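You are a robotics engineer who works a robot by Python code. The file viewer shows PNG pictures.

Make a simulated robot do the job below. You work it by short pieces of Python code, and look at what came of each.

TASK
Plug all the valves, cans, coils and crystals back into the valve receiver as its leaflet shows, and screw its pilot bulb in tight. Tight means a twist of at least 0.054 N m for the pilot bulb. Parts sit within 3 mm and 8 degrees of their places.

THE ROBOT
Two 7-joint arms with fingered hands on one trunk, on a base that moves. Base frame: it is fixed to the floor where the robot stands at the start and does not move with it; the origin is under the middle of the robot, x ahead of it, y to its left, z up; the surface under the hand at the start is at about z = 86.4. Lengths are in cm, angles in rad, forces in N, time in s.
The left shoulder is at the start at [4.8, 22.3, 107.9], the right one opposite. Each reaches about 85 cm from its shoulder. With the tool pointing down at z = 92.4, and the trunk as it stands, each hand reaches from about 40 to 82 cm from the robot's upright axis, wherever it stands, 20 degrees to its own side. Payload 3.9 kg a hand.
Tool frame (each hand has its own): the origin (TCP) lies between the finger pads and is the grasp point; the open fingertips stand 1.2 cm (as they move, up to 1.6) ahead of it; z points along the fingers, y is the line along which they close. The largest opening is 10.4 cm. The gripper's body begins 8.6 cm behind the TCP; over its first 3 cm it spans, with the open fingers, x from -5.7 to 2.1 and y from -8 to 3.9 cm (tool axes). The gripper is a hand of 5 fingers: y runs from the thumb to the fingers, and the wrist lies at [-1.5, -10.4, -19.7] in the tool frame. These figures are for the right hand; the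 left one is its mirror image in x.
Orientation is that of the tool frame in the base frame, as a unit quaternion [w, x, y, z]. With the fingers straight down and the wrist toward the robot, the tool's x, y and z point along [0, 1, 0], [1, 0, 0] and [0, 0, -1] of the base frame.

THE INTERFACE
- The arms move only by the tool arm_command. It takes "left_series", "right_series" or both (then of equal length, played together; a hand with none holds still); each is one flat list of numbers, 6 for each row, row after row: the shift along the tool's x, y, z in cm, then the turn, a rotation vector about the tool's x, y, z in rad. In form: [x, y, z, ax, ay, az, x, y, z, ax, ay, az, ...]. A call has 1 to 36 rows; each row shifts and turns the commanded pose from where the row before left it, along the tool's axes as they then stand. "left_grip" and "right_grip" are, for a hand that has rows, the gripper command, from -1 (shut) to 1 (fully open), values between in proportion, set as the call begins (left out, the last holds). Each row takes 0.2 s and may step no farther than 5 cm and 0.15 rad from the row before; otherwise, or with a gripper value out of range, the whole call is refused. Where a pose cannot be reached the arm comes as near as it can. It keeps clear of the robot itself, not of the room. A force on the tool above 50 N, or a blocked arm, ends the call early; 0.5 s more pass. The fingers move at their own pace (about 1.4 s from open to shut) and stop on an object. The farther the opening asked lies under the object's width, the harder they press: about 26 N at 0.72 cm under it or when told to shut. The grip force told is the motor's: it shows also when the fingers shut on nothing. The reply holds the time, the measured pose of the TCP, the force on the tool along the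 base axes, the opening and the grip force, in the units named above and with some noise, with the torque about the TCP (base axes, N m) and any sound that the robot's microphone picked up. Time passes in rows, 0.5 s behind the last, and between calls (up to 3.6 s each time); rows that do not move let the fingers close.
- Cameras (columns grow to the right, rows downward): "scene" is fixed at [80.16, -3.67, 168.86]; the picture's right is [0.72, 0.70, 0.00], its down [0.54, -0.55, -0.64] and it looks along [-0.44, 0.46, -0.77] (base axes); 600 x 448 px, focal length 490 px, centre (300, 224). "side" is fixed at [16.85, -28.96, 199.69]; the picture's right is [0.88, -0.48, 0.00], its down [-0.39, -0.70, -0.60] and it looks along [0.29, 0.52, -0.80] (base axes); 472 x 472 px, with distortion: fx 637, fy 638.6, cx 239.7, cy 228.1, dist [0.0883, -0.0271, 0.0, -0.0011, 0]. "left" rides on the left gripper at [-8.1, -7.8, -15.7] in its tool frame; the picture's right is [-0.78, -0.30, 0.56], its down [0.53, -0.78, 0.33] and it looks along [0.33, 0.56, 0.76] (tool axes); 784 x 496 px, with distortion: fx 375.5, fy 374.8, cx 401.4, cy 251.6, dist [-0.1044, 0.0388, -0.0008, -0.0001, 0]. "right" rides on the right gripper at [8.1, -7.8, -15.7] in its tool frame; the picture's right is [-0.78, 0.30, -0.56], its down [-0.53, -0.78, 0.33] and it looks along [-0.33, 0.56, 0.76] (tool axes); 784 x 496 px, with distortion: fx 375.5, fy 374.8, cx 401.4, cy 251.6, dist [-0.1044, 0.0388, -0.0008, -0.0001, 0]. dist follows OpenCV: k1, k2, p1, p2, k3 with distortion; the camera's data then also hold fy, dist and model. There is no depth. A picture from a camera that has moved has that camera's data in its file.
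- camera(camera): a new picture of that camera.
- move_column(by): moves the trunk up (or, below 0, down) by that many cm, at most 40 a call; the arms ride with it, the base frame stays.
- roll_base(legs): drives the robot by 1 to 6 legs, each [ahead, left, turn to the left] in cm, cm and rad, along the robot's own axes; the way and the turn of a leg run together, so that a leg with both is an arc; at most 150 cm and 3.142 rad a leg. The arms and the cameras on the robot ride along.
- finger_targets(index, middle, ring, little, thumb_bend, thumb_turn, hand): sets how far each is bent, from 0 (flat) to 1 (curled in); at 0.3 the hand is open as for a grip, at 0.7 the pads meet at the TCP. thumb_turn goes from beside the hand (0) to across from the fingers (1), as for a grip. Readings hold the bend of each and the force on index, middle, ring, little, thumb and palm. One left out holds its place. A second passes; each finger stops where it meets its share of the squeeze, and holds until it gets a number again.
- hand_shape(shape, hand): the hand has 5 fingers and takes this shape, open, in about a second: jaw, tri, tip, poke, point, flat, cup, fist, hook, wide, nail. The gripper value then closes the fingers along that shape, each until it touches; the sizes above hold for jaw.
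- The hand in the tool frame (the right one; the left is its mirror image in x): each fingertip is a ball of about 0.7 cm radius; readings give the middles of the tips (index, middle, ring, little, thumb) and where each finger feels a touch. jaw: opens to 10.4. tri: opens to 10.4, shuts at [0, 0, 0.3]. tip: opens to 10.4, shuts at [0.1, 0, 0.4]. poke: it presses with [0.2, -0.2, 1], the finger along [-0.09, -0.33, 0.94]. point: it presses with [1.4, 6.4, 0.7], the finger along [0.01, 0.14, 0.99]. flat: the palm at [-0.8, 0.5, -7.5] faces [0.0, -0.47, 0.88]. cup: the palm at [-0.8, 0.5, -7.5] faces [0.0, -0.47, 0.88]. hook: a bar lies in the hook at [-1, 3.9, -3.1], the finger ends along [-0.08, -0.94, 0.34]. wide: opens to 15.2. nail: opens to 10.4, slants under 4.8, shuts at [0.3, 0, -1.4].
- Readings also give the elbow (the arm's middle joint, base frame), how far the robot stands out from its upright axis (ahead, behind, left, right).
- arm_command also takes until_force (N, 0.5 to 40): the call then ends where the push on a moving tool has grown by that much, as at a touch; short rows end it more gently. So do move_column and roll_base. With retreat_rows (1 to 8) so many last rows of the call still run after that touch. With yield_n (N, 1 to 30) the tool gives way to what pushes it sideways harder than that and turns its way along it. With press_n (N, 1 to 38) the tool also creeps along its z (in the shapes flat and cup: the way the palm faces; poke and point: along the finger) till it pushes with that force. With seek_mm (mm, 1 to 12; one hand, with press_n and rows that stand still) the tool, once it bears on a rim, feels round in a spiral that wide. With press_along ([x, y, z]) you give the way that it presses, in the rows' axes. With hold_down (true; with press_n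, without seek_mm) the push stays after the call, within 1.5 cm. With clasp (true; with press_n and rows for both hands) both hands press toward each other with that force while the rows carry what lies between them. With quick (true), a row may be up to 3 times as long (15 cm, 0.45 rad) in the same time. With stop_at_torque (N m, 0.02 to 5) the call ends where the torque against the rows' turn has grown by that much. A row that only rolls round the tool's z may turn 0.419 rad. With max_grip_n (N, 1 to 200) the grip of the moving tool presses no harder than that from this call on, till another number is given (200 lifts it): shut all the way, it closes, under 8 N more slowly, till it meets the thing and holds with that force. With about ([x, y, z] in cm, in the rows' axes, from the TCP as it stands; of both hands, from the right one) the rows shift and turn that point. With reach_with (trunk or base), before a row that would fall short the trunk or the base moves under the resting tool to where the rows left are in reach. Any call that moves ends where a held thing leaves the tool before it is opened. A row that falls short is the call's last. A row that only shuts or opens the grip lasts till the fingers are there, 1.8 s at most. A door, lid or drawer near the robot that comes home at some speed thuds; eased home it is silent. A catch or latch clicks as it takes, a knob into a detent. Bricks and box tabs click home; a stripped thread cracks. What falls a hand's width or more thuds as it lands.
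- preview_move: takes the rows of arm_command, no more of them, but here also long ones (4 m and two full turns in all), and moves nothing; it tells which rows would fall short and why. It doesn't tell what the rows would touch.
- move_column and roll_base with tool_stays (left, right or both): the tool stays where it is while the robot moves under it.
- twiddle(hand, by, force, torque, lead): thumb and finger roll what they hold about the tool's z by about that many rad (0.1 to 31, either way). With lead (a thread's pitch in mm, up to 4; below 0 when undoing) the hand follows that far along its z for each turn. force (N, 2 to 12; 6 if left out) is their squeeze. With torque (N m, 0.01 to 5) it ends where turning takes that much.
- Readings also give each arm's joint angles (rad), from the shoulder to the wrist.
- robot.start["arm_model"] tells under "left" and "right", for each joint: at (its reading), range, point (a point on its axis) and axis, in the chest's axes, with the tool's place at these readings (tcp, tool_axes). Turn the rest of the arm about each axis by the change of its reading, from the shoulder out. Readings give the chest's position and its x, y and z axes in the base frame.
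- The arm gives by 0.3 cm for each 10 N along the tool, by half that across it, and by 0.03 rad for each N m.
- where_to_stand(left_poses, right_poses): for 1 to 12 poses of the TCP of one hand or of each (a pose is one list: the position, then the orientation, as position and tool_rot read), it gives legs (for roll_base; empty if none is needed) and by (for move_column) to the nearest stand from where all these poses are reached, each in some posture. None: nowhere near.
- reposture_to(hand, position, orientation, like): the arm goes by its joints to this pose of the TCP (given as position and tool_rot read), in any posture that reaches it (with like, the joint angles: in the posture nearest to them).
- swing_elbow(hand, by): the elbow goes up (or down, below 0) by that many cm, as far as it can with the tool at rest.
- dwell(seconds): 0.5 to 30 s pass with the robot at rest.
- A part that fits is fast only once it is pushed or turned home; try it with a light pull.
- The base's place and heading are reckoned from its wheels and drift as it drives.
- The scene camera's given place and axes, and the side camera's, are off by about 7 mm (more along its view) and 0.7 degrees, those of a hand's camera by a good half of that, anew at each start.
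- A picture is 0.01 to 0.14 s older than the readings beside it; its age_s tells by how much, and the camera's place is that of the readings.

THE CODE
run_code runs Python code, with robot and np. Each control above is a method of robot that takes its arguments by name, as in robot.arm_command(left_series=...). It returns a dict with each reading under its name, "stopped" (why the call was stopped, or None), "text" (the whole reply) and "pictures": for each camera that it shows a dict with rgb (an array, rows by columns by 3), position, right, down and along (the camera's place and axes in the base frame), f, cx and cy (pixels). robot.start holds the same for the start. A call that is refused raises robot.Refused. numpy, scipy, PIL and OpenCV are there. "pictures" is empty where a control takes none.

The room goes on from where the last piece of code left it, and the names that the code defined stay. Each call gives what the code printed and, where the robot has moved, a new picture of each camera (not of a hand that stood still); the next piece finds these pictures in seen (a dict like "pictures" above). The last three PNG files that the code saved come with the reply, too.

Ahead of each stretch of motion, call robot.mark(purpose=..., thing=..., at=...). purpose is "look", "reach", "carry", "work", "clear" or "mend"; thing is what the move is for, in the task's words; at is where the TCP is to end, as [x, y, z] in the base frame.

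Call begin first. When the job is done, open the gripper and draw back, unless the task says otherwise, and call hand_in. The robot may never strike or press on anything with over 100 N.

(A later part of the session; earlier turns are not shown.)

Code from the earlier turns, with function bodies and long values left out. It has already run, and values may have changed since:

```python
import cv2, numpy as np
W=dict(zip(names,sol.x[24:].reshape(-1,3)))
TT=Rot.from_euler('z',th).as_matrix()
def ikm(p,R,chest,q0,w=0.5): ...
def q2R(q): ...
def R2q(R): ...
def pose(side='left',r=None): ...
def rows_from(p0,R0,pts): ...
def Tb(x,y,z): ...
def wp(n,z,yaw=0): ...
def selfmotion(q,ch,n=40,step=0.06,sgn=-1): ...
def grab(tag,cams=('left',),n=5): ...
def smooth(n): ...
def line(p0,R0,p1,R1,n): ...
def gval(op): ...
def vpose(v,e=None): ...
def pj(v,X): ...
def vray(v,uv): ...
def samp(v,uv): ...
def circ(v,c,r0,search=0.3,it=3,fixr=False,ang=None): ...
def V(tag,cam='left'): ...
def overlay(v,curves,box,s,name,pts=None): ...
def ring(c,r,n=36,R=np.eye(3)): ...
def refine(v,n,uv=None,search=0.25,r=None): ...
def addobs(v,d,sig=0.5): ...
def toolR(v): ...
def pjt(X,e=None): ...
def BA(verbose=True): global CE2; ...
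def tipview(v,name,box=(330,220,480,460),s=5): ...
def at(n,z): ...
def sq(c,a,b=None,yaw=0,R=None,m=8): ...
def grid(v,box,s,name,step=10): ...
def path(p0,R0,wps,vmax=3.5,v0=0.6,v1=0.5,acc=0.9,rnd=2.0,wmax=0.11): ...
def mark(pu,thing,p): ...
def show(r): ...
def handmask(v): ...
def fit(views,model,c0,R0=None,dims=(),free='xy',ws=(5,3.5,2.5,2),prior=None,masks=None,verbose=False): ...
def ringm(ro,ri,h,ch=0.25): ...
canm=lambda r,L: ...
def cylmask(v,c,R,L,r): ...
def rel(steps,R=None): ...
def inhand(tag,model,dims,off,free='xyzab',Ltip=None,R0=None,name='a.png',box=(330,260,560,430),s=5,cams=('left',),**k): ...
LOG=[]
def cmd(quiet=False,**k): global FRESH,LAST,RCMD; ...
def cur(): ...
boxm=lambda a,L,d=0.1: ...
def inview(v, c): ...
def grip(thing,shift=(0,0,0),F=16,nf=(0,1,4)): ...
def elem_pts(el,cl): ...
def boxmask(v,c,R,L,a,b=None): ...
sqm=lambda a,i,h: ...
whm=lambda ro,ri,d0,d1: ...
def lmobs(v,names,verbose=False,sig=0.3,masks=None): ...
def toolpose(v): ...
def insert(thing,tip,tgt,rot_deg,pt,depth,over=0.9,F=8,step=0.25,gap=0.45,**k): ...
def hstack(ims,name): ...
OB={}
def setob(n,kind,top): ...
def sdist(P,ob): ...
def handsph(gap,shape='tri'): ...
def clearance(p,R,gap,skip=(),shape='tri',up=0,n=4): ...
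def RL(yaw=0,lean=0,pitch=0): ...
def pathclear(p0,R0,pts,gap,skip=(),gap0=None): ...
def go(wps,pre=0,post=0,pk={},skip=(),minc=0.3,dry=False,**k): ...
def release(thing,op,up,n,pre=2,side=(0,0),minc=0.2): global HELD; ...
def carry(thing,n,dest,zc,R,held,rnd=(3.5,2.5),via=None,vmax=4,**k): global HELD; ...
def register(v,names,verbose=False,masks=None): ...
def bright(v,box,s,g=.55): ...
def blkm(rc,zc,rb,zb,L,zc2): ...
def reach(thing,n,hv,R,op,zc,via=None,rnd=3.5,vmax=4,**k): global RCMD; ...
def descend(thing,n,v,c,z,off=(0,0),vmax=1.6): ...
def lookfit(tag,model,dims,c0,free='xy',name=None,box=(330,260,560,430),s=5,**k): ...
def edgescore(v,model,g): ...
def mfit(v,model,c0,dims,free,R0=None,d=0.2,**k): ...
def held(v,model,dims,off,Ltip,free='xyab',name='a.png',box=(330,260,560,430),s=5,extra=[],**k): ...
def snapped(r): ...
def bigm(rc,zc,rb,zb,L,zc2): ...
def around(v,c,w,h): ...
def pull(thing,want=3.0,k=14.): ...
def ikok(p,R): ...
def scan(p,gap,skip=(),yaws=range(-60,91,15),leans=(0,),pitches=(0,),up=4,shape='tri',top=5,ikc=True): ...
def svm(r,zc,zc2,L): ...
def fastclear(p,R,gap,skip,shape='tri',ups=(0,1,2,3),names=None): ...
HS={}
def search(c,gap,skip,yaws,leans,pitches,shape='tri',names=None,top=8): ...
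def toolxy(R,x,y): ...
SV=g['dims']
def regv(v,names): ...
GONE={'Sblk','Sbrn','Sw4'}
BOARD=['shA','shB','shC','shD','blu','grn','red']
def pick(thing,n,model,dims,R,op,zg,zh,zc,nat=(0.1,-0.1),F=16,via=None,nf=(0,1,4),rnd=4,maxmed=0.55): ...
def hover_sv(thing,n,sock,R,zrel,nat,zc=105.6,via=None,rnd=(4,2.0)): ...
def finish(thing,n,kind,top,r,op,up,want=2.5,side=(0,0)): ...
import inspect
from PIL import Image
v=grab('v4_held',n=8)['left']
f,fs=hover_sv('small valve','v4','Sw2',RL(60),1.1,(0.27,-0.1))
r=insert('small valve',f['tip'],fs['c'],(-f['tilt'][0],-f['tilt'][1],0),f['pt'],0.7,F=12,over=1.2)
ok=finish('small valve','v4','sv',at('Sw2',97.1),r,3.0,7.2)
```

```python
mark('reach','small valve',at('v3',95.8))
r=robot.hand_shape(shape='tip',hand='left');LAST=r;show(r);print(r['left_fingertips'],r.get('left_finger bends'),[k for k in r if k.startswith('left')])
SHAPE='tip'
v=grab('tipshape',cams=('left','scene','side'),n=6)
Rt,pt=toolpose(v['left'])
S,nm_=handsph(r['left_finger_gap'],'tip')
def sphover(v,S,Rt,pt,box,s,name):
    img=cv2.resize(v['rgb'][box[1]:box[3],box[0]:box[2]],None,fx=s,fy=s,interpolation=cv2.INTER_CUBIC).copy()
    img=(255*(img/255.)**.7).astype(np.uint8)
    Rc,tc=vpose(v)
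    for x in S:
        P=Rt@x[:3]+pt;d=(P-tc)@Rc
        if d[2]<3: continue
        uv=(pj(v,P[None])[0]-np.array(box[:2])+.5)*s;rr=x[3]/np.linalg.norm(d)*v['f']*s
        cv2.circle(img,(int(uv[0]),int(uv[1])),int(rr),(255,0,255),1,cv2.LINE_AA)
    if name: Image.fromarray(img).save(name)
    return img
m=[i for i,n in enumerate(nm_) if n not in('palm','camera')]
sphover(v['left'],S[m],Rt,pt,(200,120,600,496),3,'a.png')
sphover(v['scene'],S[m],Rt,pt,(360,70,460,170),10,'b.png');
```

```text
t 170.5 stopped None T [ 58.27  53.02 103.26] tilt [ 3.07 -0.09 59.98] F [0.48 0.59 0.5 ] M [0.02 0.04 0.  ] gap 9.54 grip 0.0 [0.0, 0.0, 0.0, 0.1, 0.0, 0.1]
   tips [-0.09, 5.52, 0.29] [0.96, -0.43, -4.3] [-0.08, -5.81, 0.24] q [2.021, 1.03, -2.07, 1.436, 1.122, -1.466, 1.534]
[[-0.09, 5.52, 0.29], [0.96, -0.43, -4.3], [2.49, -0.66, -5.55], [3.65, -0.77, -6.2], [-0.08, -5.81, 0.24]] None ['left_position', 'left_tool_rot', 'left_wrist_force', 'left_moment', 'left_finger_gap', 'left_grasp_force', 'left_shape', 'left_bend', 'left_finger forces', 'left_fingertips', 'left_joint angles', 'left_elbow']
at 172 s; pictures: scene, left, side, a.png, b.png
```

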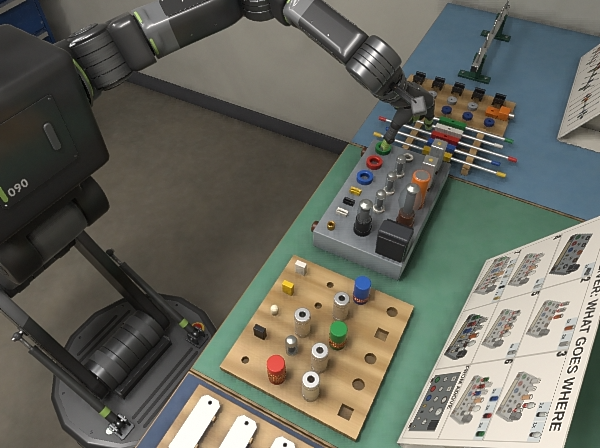

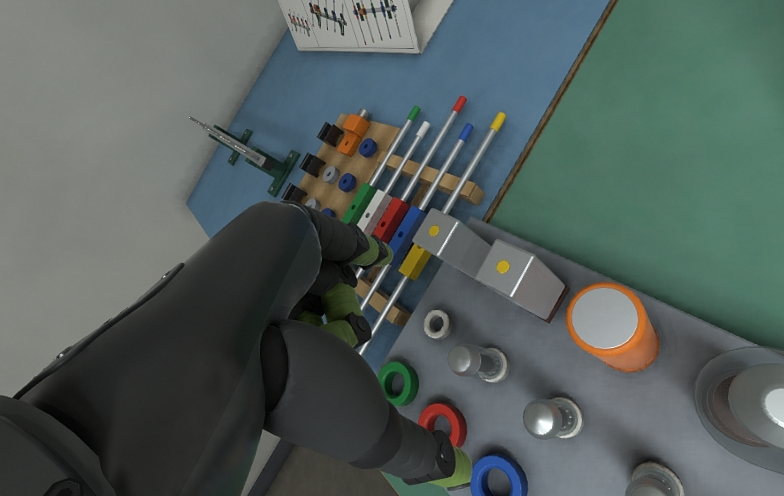

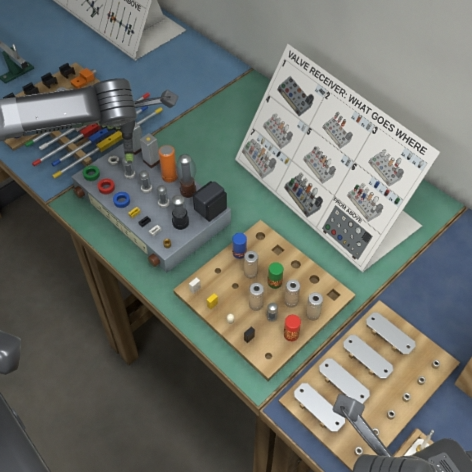

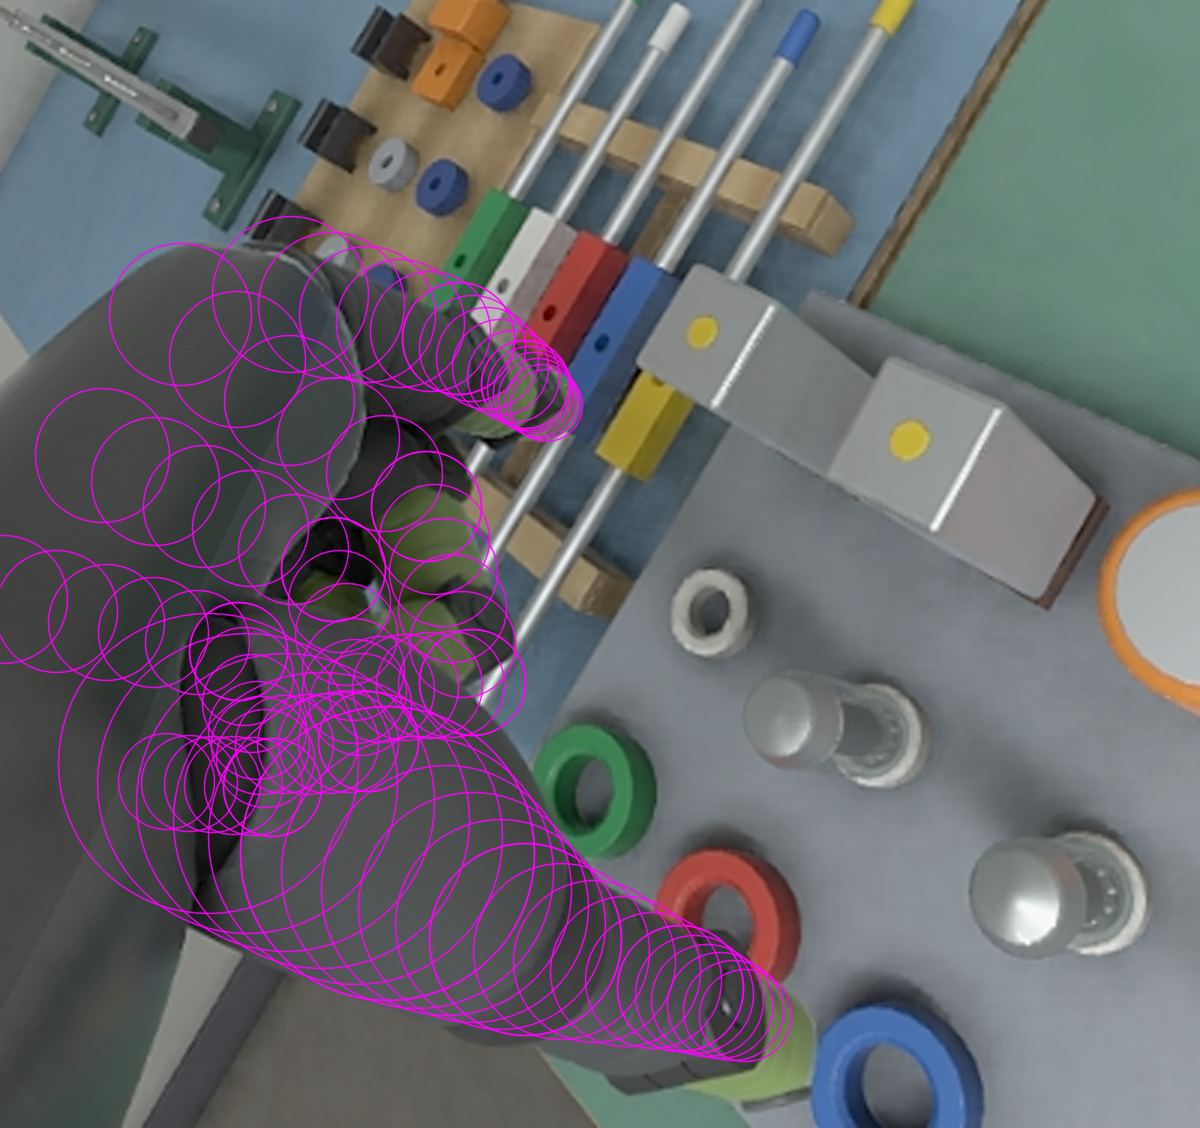

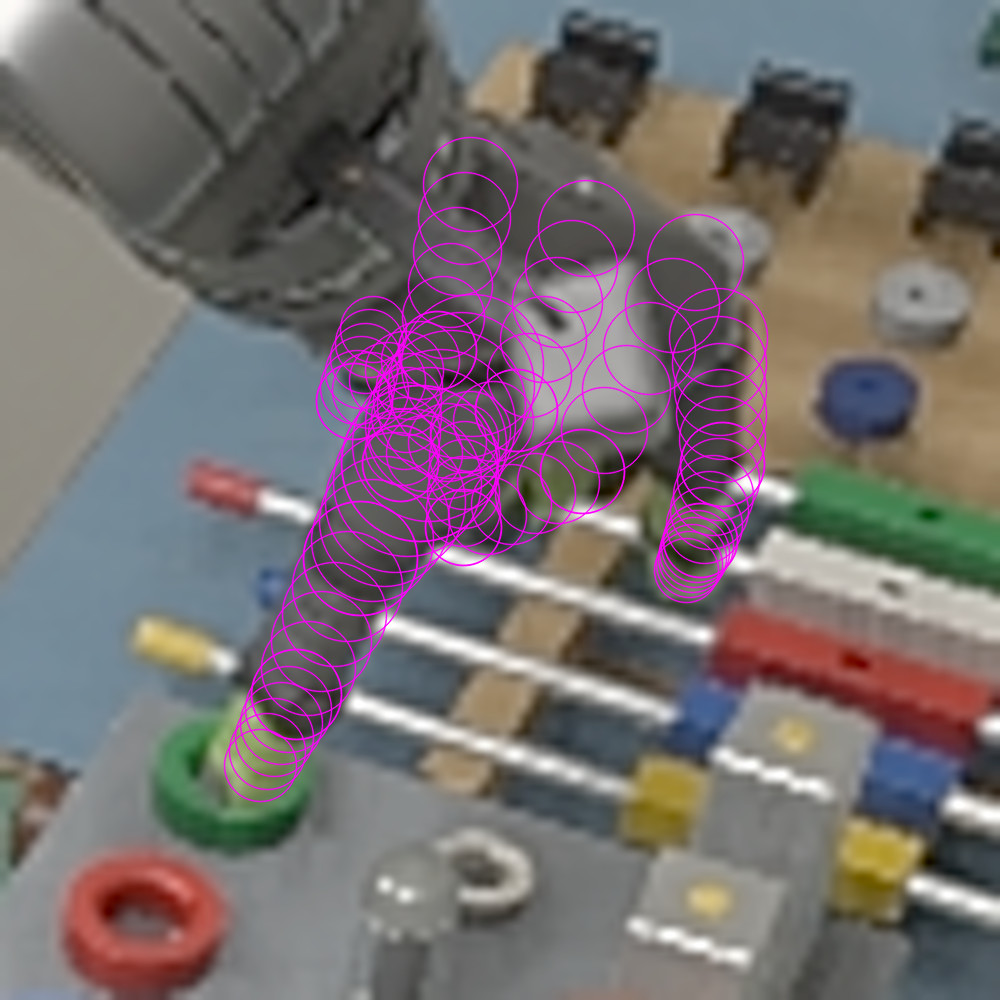

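```python
src=inspect.getsource(handsph)
src=src.replace("else: ch('middle',((.8,-.8,-5.3),.7),((.8,-.3,-2.8),.8),((.8,2.8,-2.8),.9),((.3,4,-7.8),1.0))","else: ch('middle',((.96,-.43,-4.3),.7),((1.0,-.1,-2.6),.8),((.8,2.95,-3.4),.9),((.3,4,-7.8),1.0))").replace("else -.2","else -.05")
print(src)
def handsph(gap,shape='tri'):
    y=gap/2+.75;I=lambda v:np.interp(y,[1.0,2.0,3.55,5.95],v);S=[]
    def ch(nm,*pts):
        for (a,ra),(b,rb) in zip(pts[:-1],pts[1:]):
            for s in np.linspace(0,1,6): S.append((*(np.array(a)*(1-s)+np.array(b)*s),ra*(1-s)+rb*s,nm))
    ch('thumb',((0,-y,.35),.75),((-.15,-I([2.6,3.3,4.27,5.21]),-I([1.0,1.2,1.12,1.5])),.92),((-.5,-I([3.5,3.8,4.15,4.4]),-4.9),1.15),((-.7,-3.5,-7),1.55),((-.9,-2.85,-9.2),1.4))
    xi=-.9 if shape=='tri' else -.05
    ch('index',((xi,y,.4),.7),((xi-.35,I([2.0,2.85,4.2,5.5]),-.8),.8),((xi/2-1,I([2.8,3.4,4.4,4.7]),-3.5),.9),((-1.45,3.1,-7.6),1.0))
    if shape=='tri': ch('middle',((.9,y,.3),.7),((.8,I([2.4,3.3,4.8,6.4]),-.9),.8),((.6,I([4.1,4.75,5.7,6.5]),-3.8),.9),((.3,4,-7.8),1.0))
    else: ch('middle',((.96,-.43,-4.3),.7),((1.0,-.1,-2.6),.8),((.8,2.95,-3.4),.9),((.3,4,-7.8),1.0))
    ch('ring',((2.5,-.8,-5.4),.7),((2.7,-.4,-3.1),.8),((2.7,2.6,-3.1),.88),((2.5,3.2,-7.5),1.0))
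    ch('little',((3.7,-.85,-6),.7),((4.1,-.6,-3.8),.8),((4.5,1.9,-3.7),.85),((4.6,2,-7.7),1.0))
    for x in(-1,1.7,4.4): ch('palm',((x,2,-8.2),1.4),((x,-4,-11.5),1.6),((1.5,-8,-16),3.8))
    ch('camera',((-8.1,-7.8,-16.5),2.9),((-5,-8,-19),1.5))
    return np.array([s[:4] for s in S]),[s[4] for s in S]
print('pick');search(at('v3',90.9),3.0,('v3',),range(-60,91,5),(0,5,10,15,20,25),(0,),shape='tip',top=10)
setob('tmp','sv',at('Sw1',97.1))
for ln in (10,15,20):
    print('place',ln);search(at('Sw1',95.65),3.0,('tmp',),range(-30,91,10),(ln,),(0,),shape='tip',top=5)
OB.pop('tmp')
```

```text
pick
    ((0.91, 'shC', 'middle'), -20, 20, 0) (0.0, 'j6 0.65')
    ((0.89, 'shC', 'middle'), -15, 25, 0) (0.0, 'j6 0.61')
    ((0.83, 'red', 'index'), -20, 25, 0) (0.0, 'j6 0.63')
    ((0.78, 'shC', 'ring'), -25, 15, 0) (0.0, 'j6 0.66')
    ((0.77, 'red', 'index'), -25, 20, 0) (0.0, 'j6 0.64')
    ((0.75, 'shC', 'middle'), -20, 15, 0) (0.0, 'j6 0.66')
    ((0.75, 'shC', 'middle'), -15, 20, 0) (0.0, 'j6 0.57')
    ((0.73, 'shC', 'ring'), -30, 15, 0) (0.0, 'j6 0.72')
    ((0.72, 'shC', 'middle'), -10, 25, 0) (0.01, 'j6 0.48')
    ((0.63, 'shB', 'ring'), -25, 10, 0) (0.0, 'j6 0.76')
place 10
    ((1.02, 'if1', 'index'), 60, 10, 0) (0.0, 'j6 0.52')
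    ((0.85, 'v4', 'thumb'), 70, 10, 0) (0.0, 'j6 0.54')
    ((0.81, 'if1', 'ring'), -20, 10, 0) (0.0, 'j6 0.98')
    ((0.75, 'if1', 'index'), -10, 10, 0) (0.0, 'j6 0.96')
    ((0.71, 'v4', 'thumb'), 90, 10, 0) (0.0, 'j6 0.42')
place 15
    ((0.98, 'if1', 'ring'), -20, 15, 0) (0.0, 'j6 1.00')
    ((0.91, 'if1', 'ring'), -30, 15, 0) (0.0, 'j6 1.01')
    ((0.87, 'if1', 'index'), -10, 15, 0) (0.0, 'j6 1.02')
    ((0.76, 'v4', 'thumb'), 70, 15, 0) (0.0, 'j6 0.46')
    ((0.71, 'v4', 'thumb'), 90, 15, 0) (0.0, 'j6 0.38')
place 20
    ((1.15, 'if1', 'ring'), -20, 20, 0) (0.0, 'j6 1.03')
    ((1.13, 'if1', 'ring'), -30, 20, 0) (0.0, 'j6 1.07')
    ((0.95, 'if1', 'index'), -10, 20, 0) (0.0, 'j6 1.02')
    ((0.72, 'v4', 'thumb'), 90, 20, 0) (0.0, 'j6 0.35')
    ((0.68, 'v4', 'thumb'), 70, 20, 0) (0.0, 'j6 0.46')
at 172 s; pictures: none, as the robot has not moved
```

```python
HS.clear()
R=RL(-20,20);nat=(-0.08,-0.05)
off=R@np.array([nat[0],nat[1],.35]);OFF=-(off@TT)
reach('small valve','v3',at('v3',96.0)+Tb(OFF[0],OFF[1],0),R,3.0,103.8,rnd=4)
v=grab('v3_hover')['left'];regv(v,BOARD)
g,sc=mfit(v,svm,W['v3'],SV,'xy',d=0.12);print('seen',(g['c']-W['v3'])@TT,'med %.2f'%g['med'],sc[:3])
overlay(v,g['pts'],(330,260,560,430),4,'c.png')
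Rt,pt=toolpose(v);S,nm_=handsph(LAST['left_finger_gap'],'tip');sphover(v,S[m],Rt,pt,(250,170,600,496),3,'a.png');
```

```text
clearance [(2.04, 'shC', 'index', 18), (2.42, 'blk', 'thumb', 5), (2.45, 'big', 'index', 5), (2.5, 'shB', 'thumb', 18)]
t 177.9 stopped None T [56.08  7.13 96.11] tilt [ 20.    -3.49 -19.68] F [-0.33  0.3   0.  ] M [ 0.01 -0.    0.01] gap 2.91 grip 0.1 [0.0, 0.1, 0.1, 0.0, 0.0, 0.1]
   tips [0.0, 2.19, 0.38] [0.94, -0.37, -4.69] [0.05, -2.31, 0.33] q [1.857, 0.267, -2.004, 1.634, 1.031, -1.208, 1.18]
   rows 19 err [0.08 0.19 0.05]
registered on ['shD', 'grn', 'red'] [ 0.   -0.05  0.03] [-0.07 -0.15 -0.06] rms 0.62
seen [ 0.   -0.03  0.  ] med 0.28 [np.float32(9.07), np.float32(9.07), np.float32(9.07)]
at 178 s; pictures: scene, left, side, c.png, a.png
```

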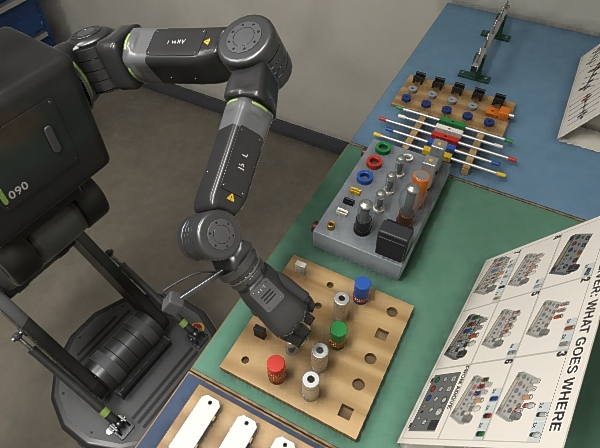

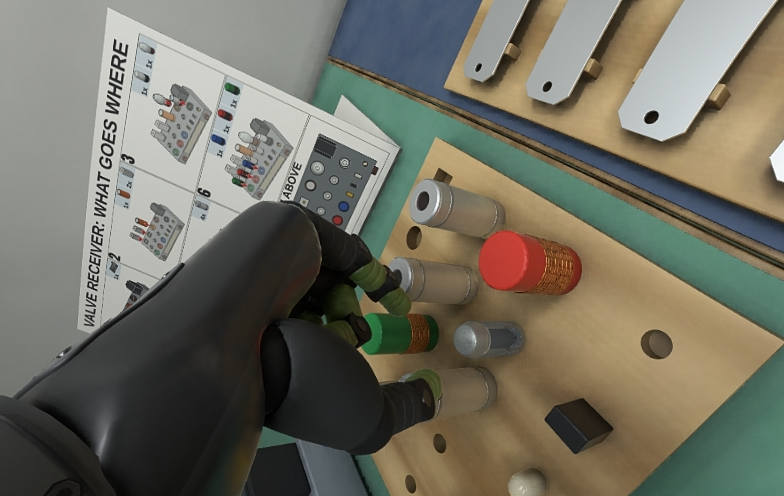

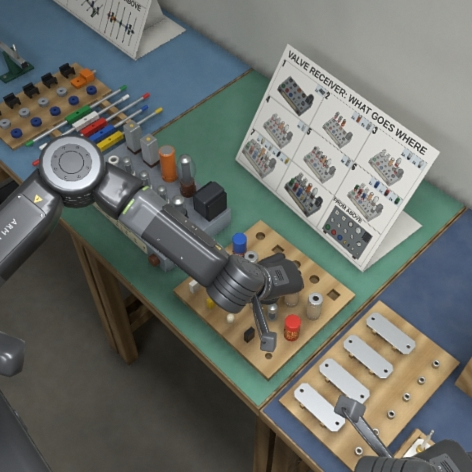

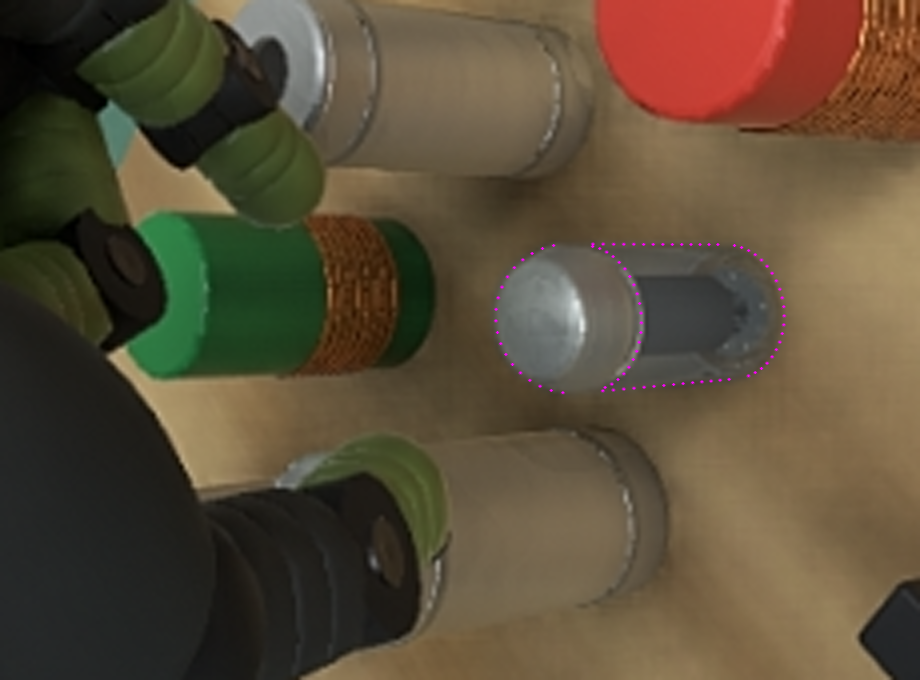

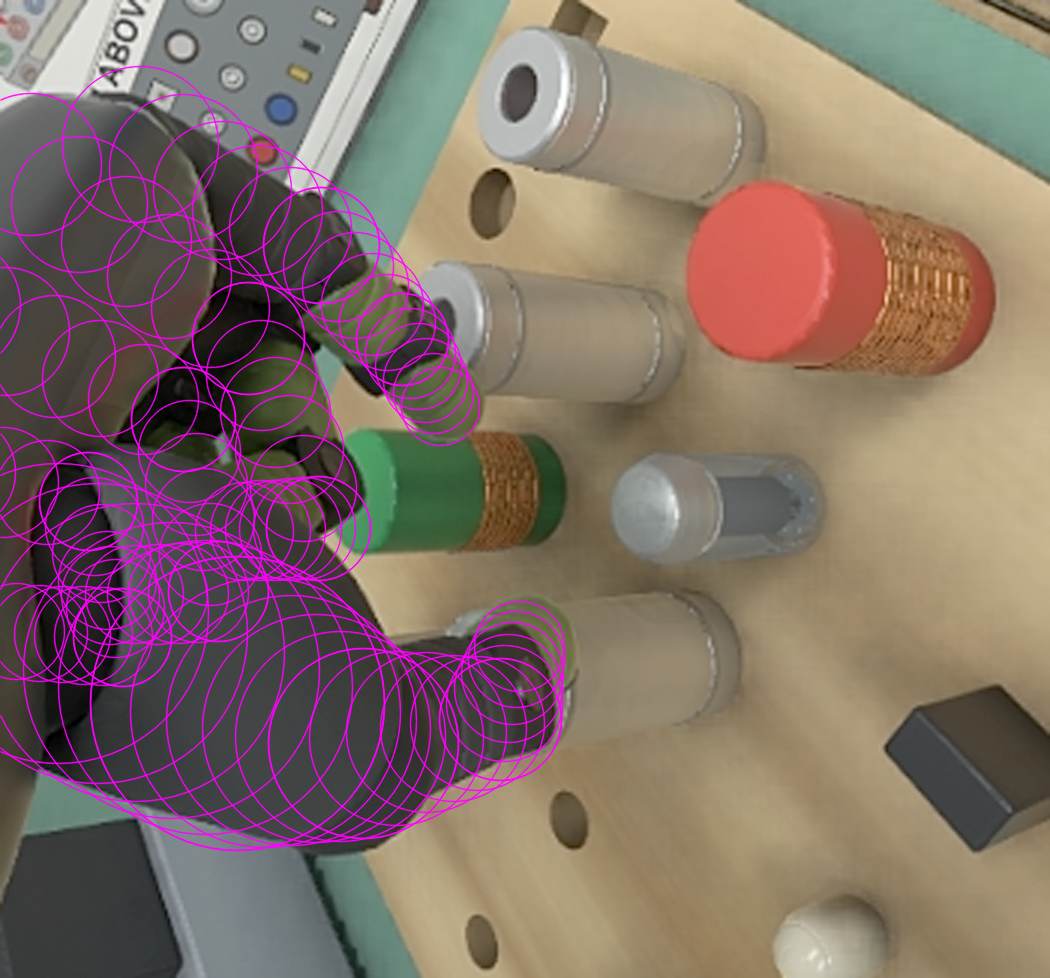

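```python
def handsph(gap,shape='tri'):
    y=gap/2+.75;I=lambda v:np.interp(y,[1.0,2.0,3.55,5.95],v);S=[]
    def ch(nm,*pts):
        for (a,ra),(b,rb) in zip(pts[:-1],pts[1:]):
            for s in np.linspace(0,1,6): S.append((*(np.array(a)*(1-s)+np.array(b)*s),ra*(1-s)+rb*s,nm))
    ch('thumb',((0,-y,.35),.75),((-.15,-I([2.6,3.3,4.27,5.21]),-I([1.0,1.2,1.12,1.5])),.92),((-.5,-I([3.5,3.8,4.15,4.4]),-4.9),1.15),((-.7,-3.5,-7),1.55),((-.9,-2.85,-9.2),1.4))
    if shape=='tri':
        xi=-.9;ch('index',((xi,y,.4),.7),((xi-.35,I([2.0,2.85,4.2,5.5]),-.8),.8),((xi/2-1,I([2.8,3.4,4.4,4.7]),-3.5),.9),((-1.45,3.1,-7.6),1.0))
        ch('middle',((.9,y,.3),.7),((.8,I([2.4,3.3,4.8,6.4]),-.9),.8),((.6,I([4.1,4.75,5.7,6.5]),-3.8),.9),((.3,4,-7.8),1.0))
    else:
        ch('index',((0,y,.38),.7),((-.15,I([2.0,2.85,4.2,5.5]),-.95),.8),((-.65,I([2.8,3.4,4.4,4.7]),-3.6),.9),((-1.35,3.1,-7.6),1.0))
        ch('middle',((.96,-.4,-4.5),.7),((1.0,.15,-2.75),.8),((.8,2.95,-3.4),.9),((.3,4,-7.8),1.0))
    ch('ring',((2.5,-.8,-5.4),.7),((2.7,-.4,-3.1),.8),((2.7,2.6,-3.1),.88),((2.5,3.2,-7.5),1.0))
    ch('little',((3.7,-.85,-6),.7),((4.1,-.6,-3.8),.8),((4.5,1.9,-3.7),.85),((4.6,2,-7.7),1.0))
    for x in(-1,1.7,4.4): ch('palm',((x,2,-8.2),1.4),((x,-4,-11.5),1.6),((1.5,-8,-16),3.8))
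    ch('camera',((-8.1,-7.8,-16.5),2.9),((-5,-8,-19),1.5))
    return np.array([s[:4] for s in S]),[s[4] for s in S]
HS.clear()
S,nm_=handsph(LAST['left_finger_gap'],'tip');sphover(v,S[m],Rt,pt,(250,170,500,420),4,'a.png')
print(clearance(at('v3',90.75+OFF[2])+Tb(OFF[0],OFF[1],0),R,2.95,('v3',),'tip',up=4,n=6))
vl=grab('leaf',n=24)['left']
im=np.rot90(vl['rgb'][0:340,70:410],-1);Image.fromarray(cv2.resize(im,None,fx=4,fy=4,interpolation=cv2.INTER_LANCZOS4)).save('b.png')
```

```text
[(0.85, 'shC', 'ring'), (0.87, 'v3', 'middle'), (1.11, 'shB', 'ring'), (1.51, 'red', 'index'), (1.78, 'xb', 'thumb'), (2.06, 'shD', 'index')]
at 178 s; pictures: a.png, b.png
```

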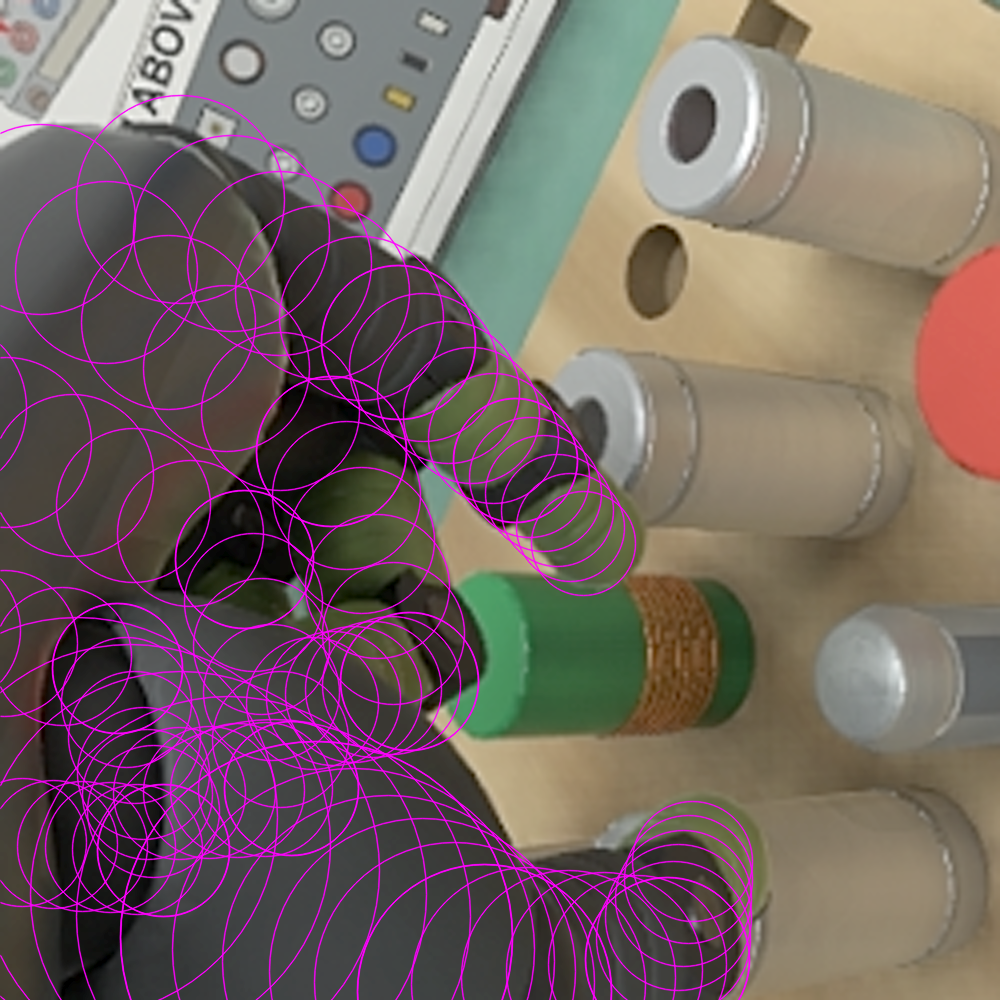

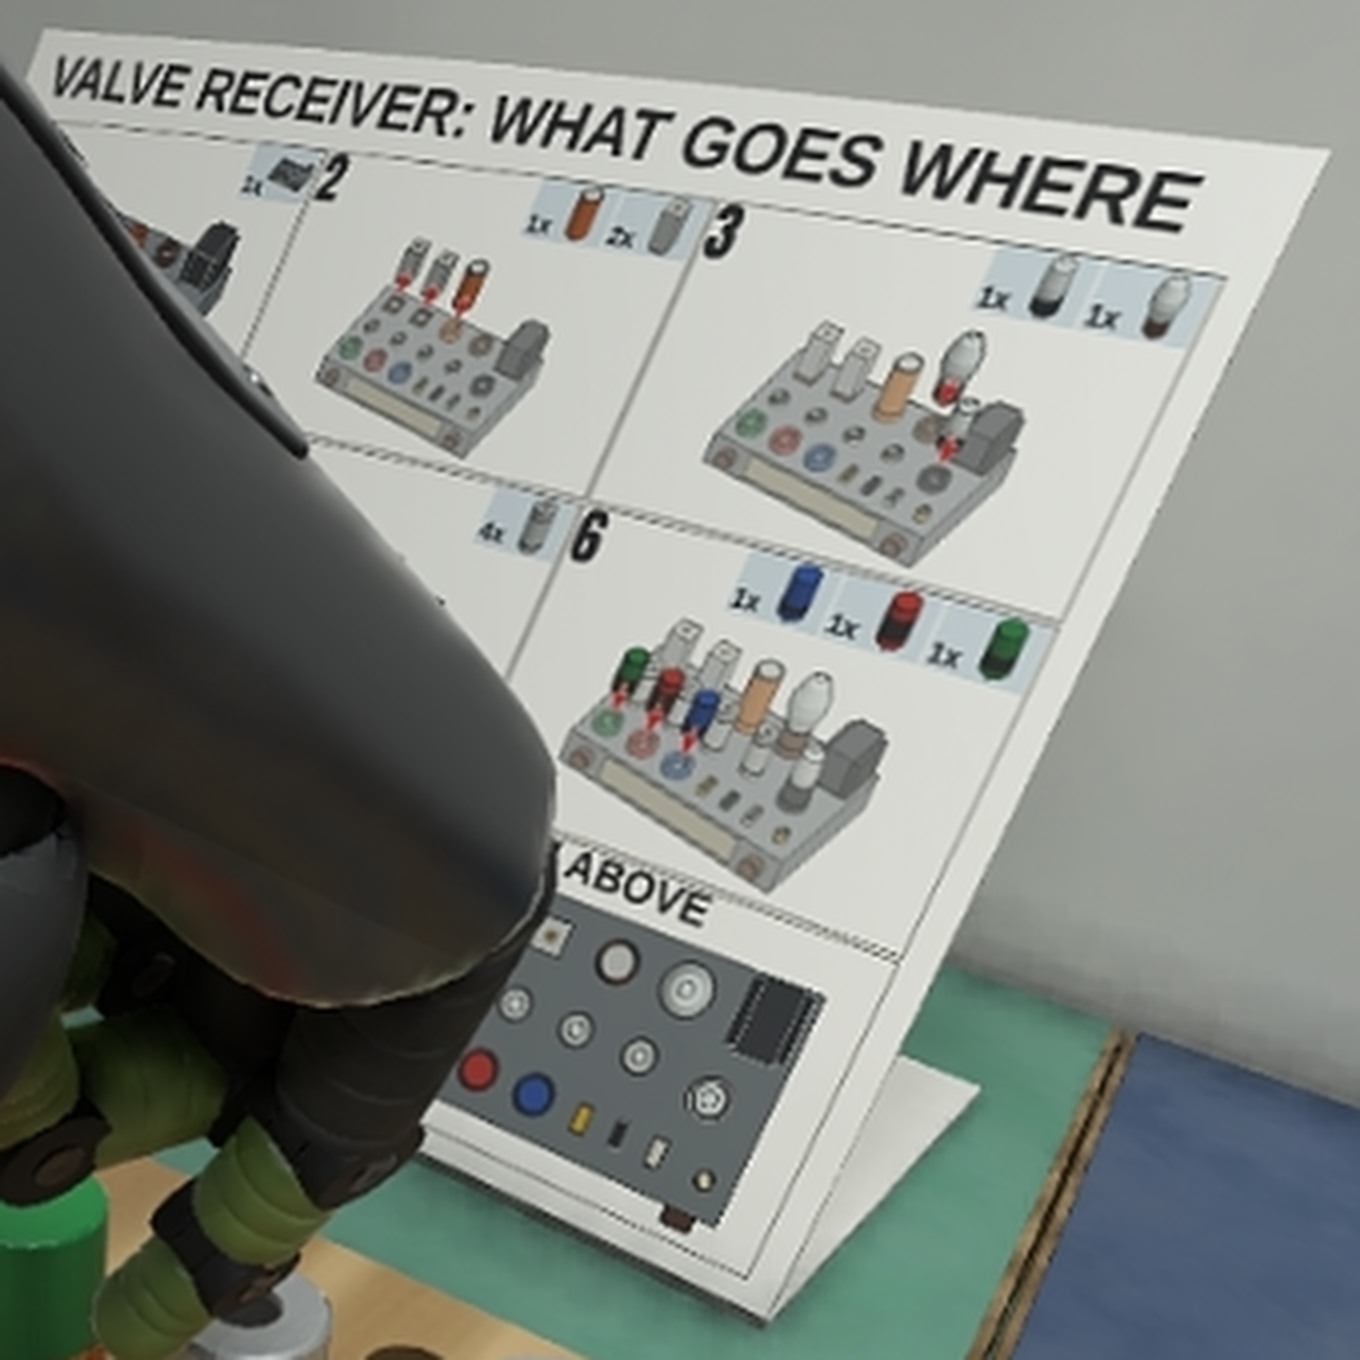

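```python
nat=(0.0,-0.05);off=R@np.array([nat[0],nat[1],.35]);OFF=-(off@TT)
descend('small valve','v3',v,g['c'],90.75+OFF[2],off=OFF[:2])
v=grab('v3_pre',n=8)['left'];regv(v,BOARD)
g,sc=mfit(v,svm,W['v3'],SV,'xy',d=0.12);rl=(g['c']-toolpose(v)[1])@TT
gb=fit([v],svm,g['c'],dims=SV,free='xyab',ws=(2.5,2));print('rel',rl,'med %.2f'%g['med'],'tilt bias',np.degrees(gb['x'][3:5]))
overlay(v,g['pts'],(330,260,560,430),4,'b.png')
sh=(rl+OFF)*[1,1,0];print('shift',sh,'in tool',R.T@TT@sh)
```

```text
clearance [(0.78, 'v3', 'middle', 3), (0.8, 'shC', 'ring', 3), (1.11, 'shB', 'ring', 3), (1.39, 'red', 'index', 3)]
t 179.1 stopped None T [55.85  6.98 90.99] tilt [ 20.    -3.49 -19.68] F [-0.28 -0.23  0.6 ] M [-0.01 -0.01  0.01] gap 2.91 grip 0.0 [0.0, 0.0, 0.0, 0.0, 0.0, 0.0]
   tips [0.0, 2.19, 0.38] [0.94, -0.37, -4.69] [0.05, -2.31, 0.33] q [1.768, 0.236, -2.056, 1.602, 0.937, -1.169, 1.253]
   rows 4 err [-0.04 -0.01 -0.05]
registered on ['red'] [-0.01 -0.03  0.  ] [-0.14  0.03  0.  ] rms 0.09
rel [0.04 0.07 1.32] med 0.25 tilt bias [0.5  0.07]
shift [ 0.05 -0.06  0.  ] in tool [-0.04  0.07 -0.01]
at 179 s; pictures: scene, left, side, b.png
```

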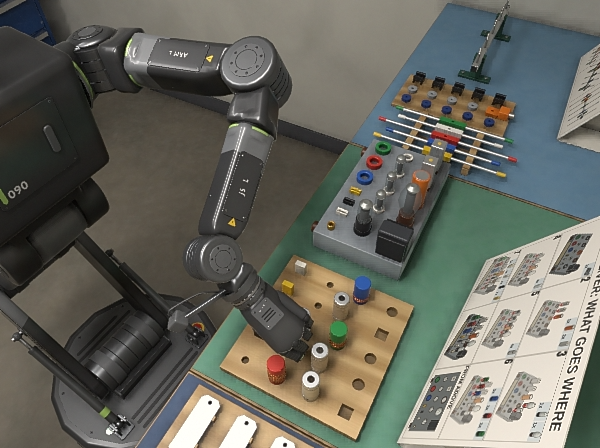

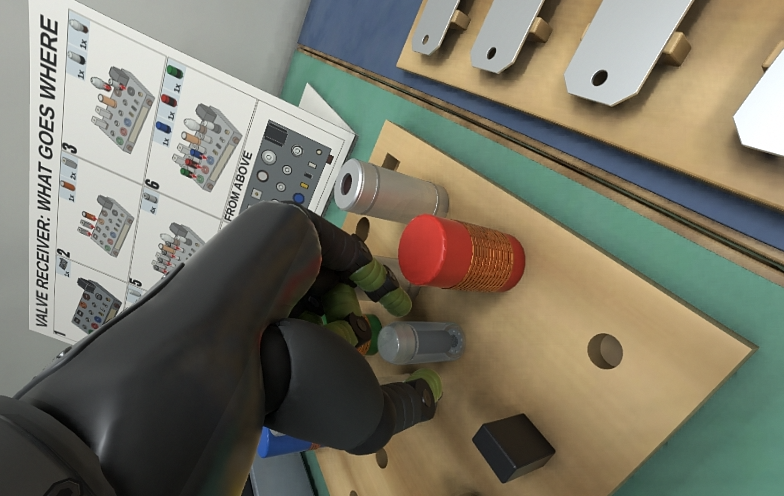

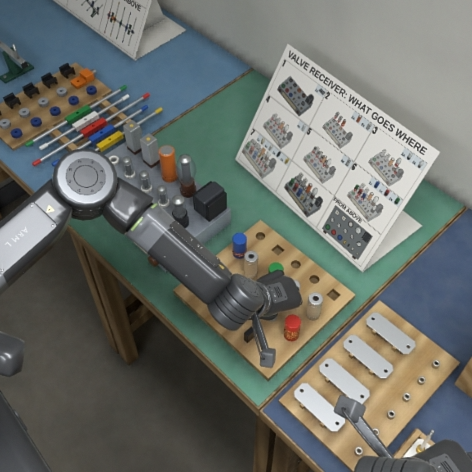

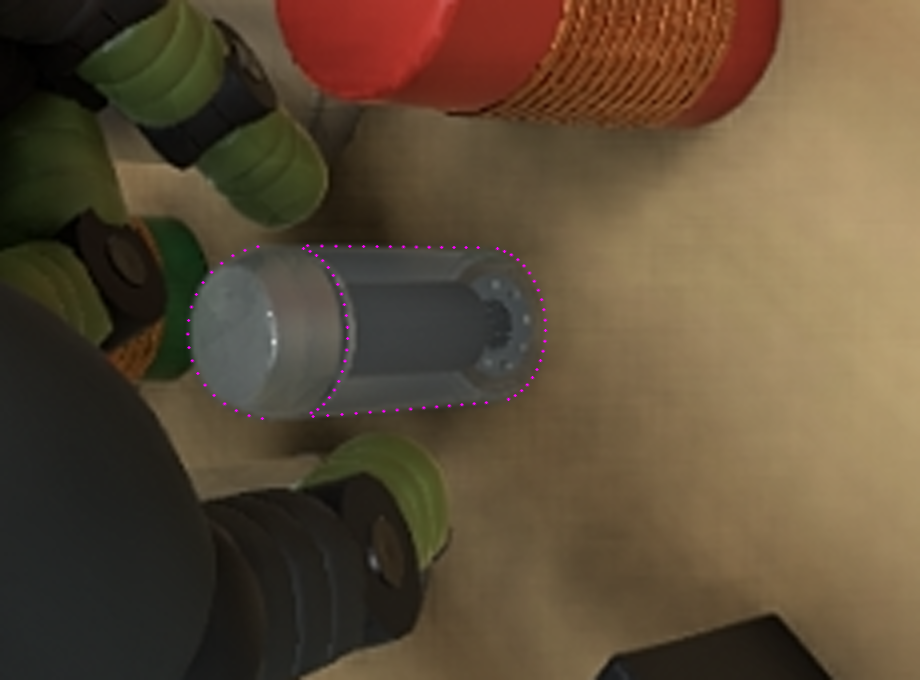

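```python
ok=grip('small valve',(0,0,0),F=16,nf=(0,4));print(ok)
v=grab('v3_held',n=8)['left'];regv(v,['red'])
f=held(v,svm,SV,(0.04,0.07,1.32),5.6)
```

```text
t 180.7 stopped None T [55.85  6.81 91.06] tilt [ 20.    -3.49 -19.68] F [ 0.84 -1.07  0.7 ] M [-0.03 -0.02  0.01] gap 1.63 grip 7.3 [9.7, 0.1, 0.0, 0.1, 10.4, 0.1]
   tips [-0.22, 1.4, 0.38] [0.91, -0.29, -5.24] [-0.04, -1.57, 0.32] q [1.77, 0.236, -2.056, 1.604, 0.937, -1.171, 1.255]
    {'left_mean force': [0.36, -0.13, 0.11], 'left_touch': [[-0.03, 1.0, 0.54], None, None, None, [-0.03, -1.09, 0.36]]}
True
no landmarks
held: top [55.79  6.98 92.22] rel [-0.06  0.13  1.32] tilt [ 1.54 -1.72 -0.  ] tip [55.96  7.13 86.62] med 0.25 n 66 [np.float32(9.8), np.float32(9.79), np.float32(9.79), np.float32(9.78), np.float32(9.73)]
at 181 s; pictures: scene, left, side, a.png
```

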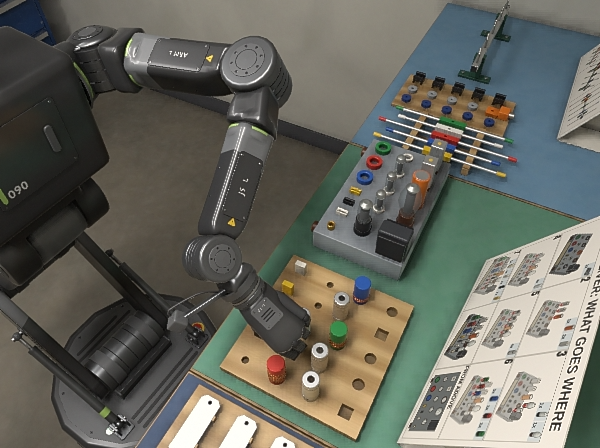

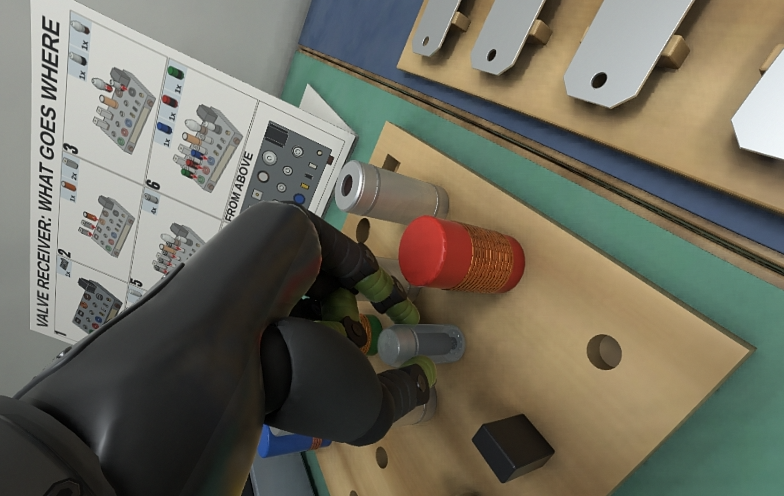

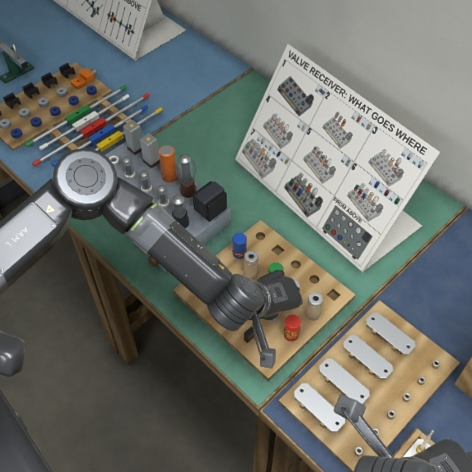

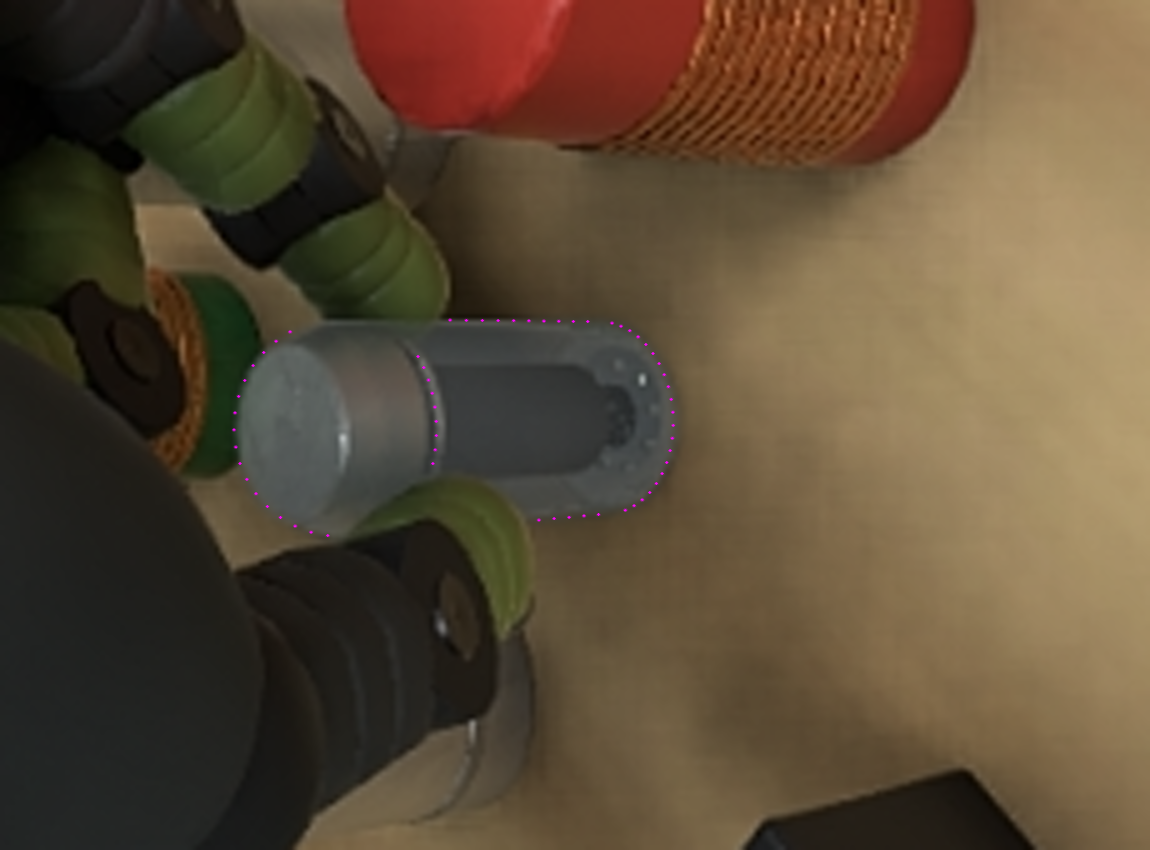

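```python
GONE.add('v3');CH=['Tif2','Tora','Sw1','Sgrn','Sred']
f,fs=hover_sv('small valve','v3','Sw1',R,1.32,(0.13,-0.04),zc=105.6,rnd=(4,2.0))
```

```text
clearance [(0.94, 'shC', 'ring', 0), (1.19, 'red', 'index', 0), (1.31, 'shB', 'ring', 0), (1.32, 'blk', 'held', 13)]
t 186.6 stopped None T [58.15 59.   97.72] tilt [ 20.    -3.49 -19.68] F [-0.69  0.51 -1.1 ] M [-0.01  0.02 -0.02] gap 1.73 grip 7.4 [5.6, 0.1, 0.0, 0.0, 6.0, 0.0]
   tips [-0.04, 1.41, 0.33] [0.95, -0.25, -5.87] [0.0, -1.62, 0.24] q [1.944, 1.333, -2.059, 1.408, 1.459, -0.731, -0.22]
    {'left_touch': [[0.12, 0.88, 0.38], None, None, None, [0.08, -1.12, 0.31]]}
   rows 24 err [ 0.23 -0.03 -0.12]
registered on ['Tif2', 'Tora', 'Sw1', 'Sgrn', 'Sred'] [0.01 0.05 0.18] [-0.07  0.13 -0.01] rms 0.84
held: top [58.04 59.35 99.25] rel [0.03 0.34 1.32] tilt [ 0.69 -0.61 -0.  ] tip [58.1  59.42 93.65] med 0.23 n 67 [np.float32(7.67), np.float32(7.63), np.float32(7.6), np.float32(7.54), np.float32(6.52)]
socket [57.92 59.16 92.28] [57.88 59.1  92.28] 0.2973517949938237 91
at 187 s; pictures: scene, left, side, a.png
```

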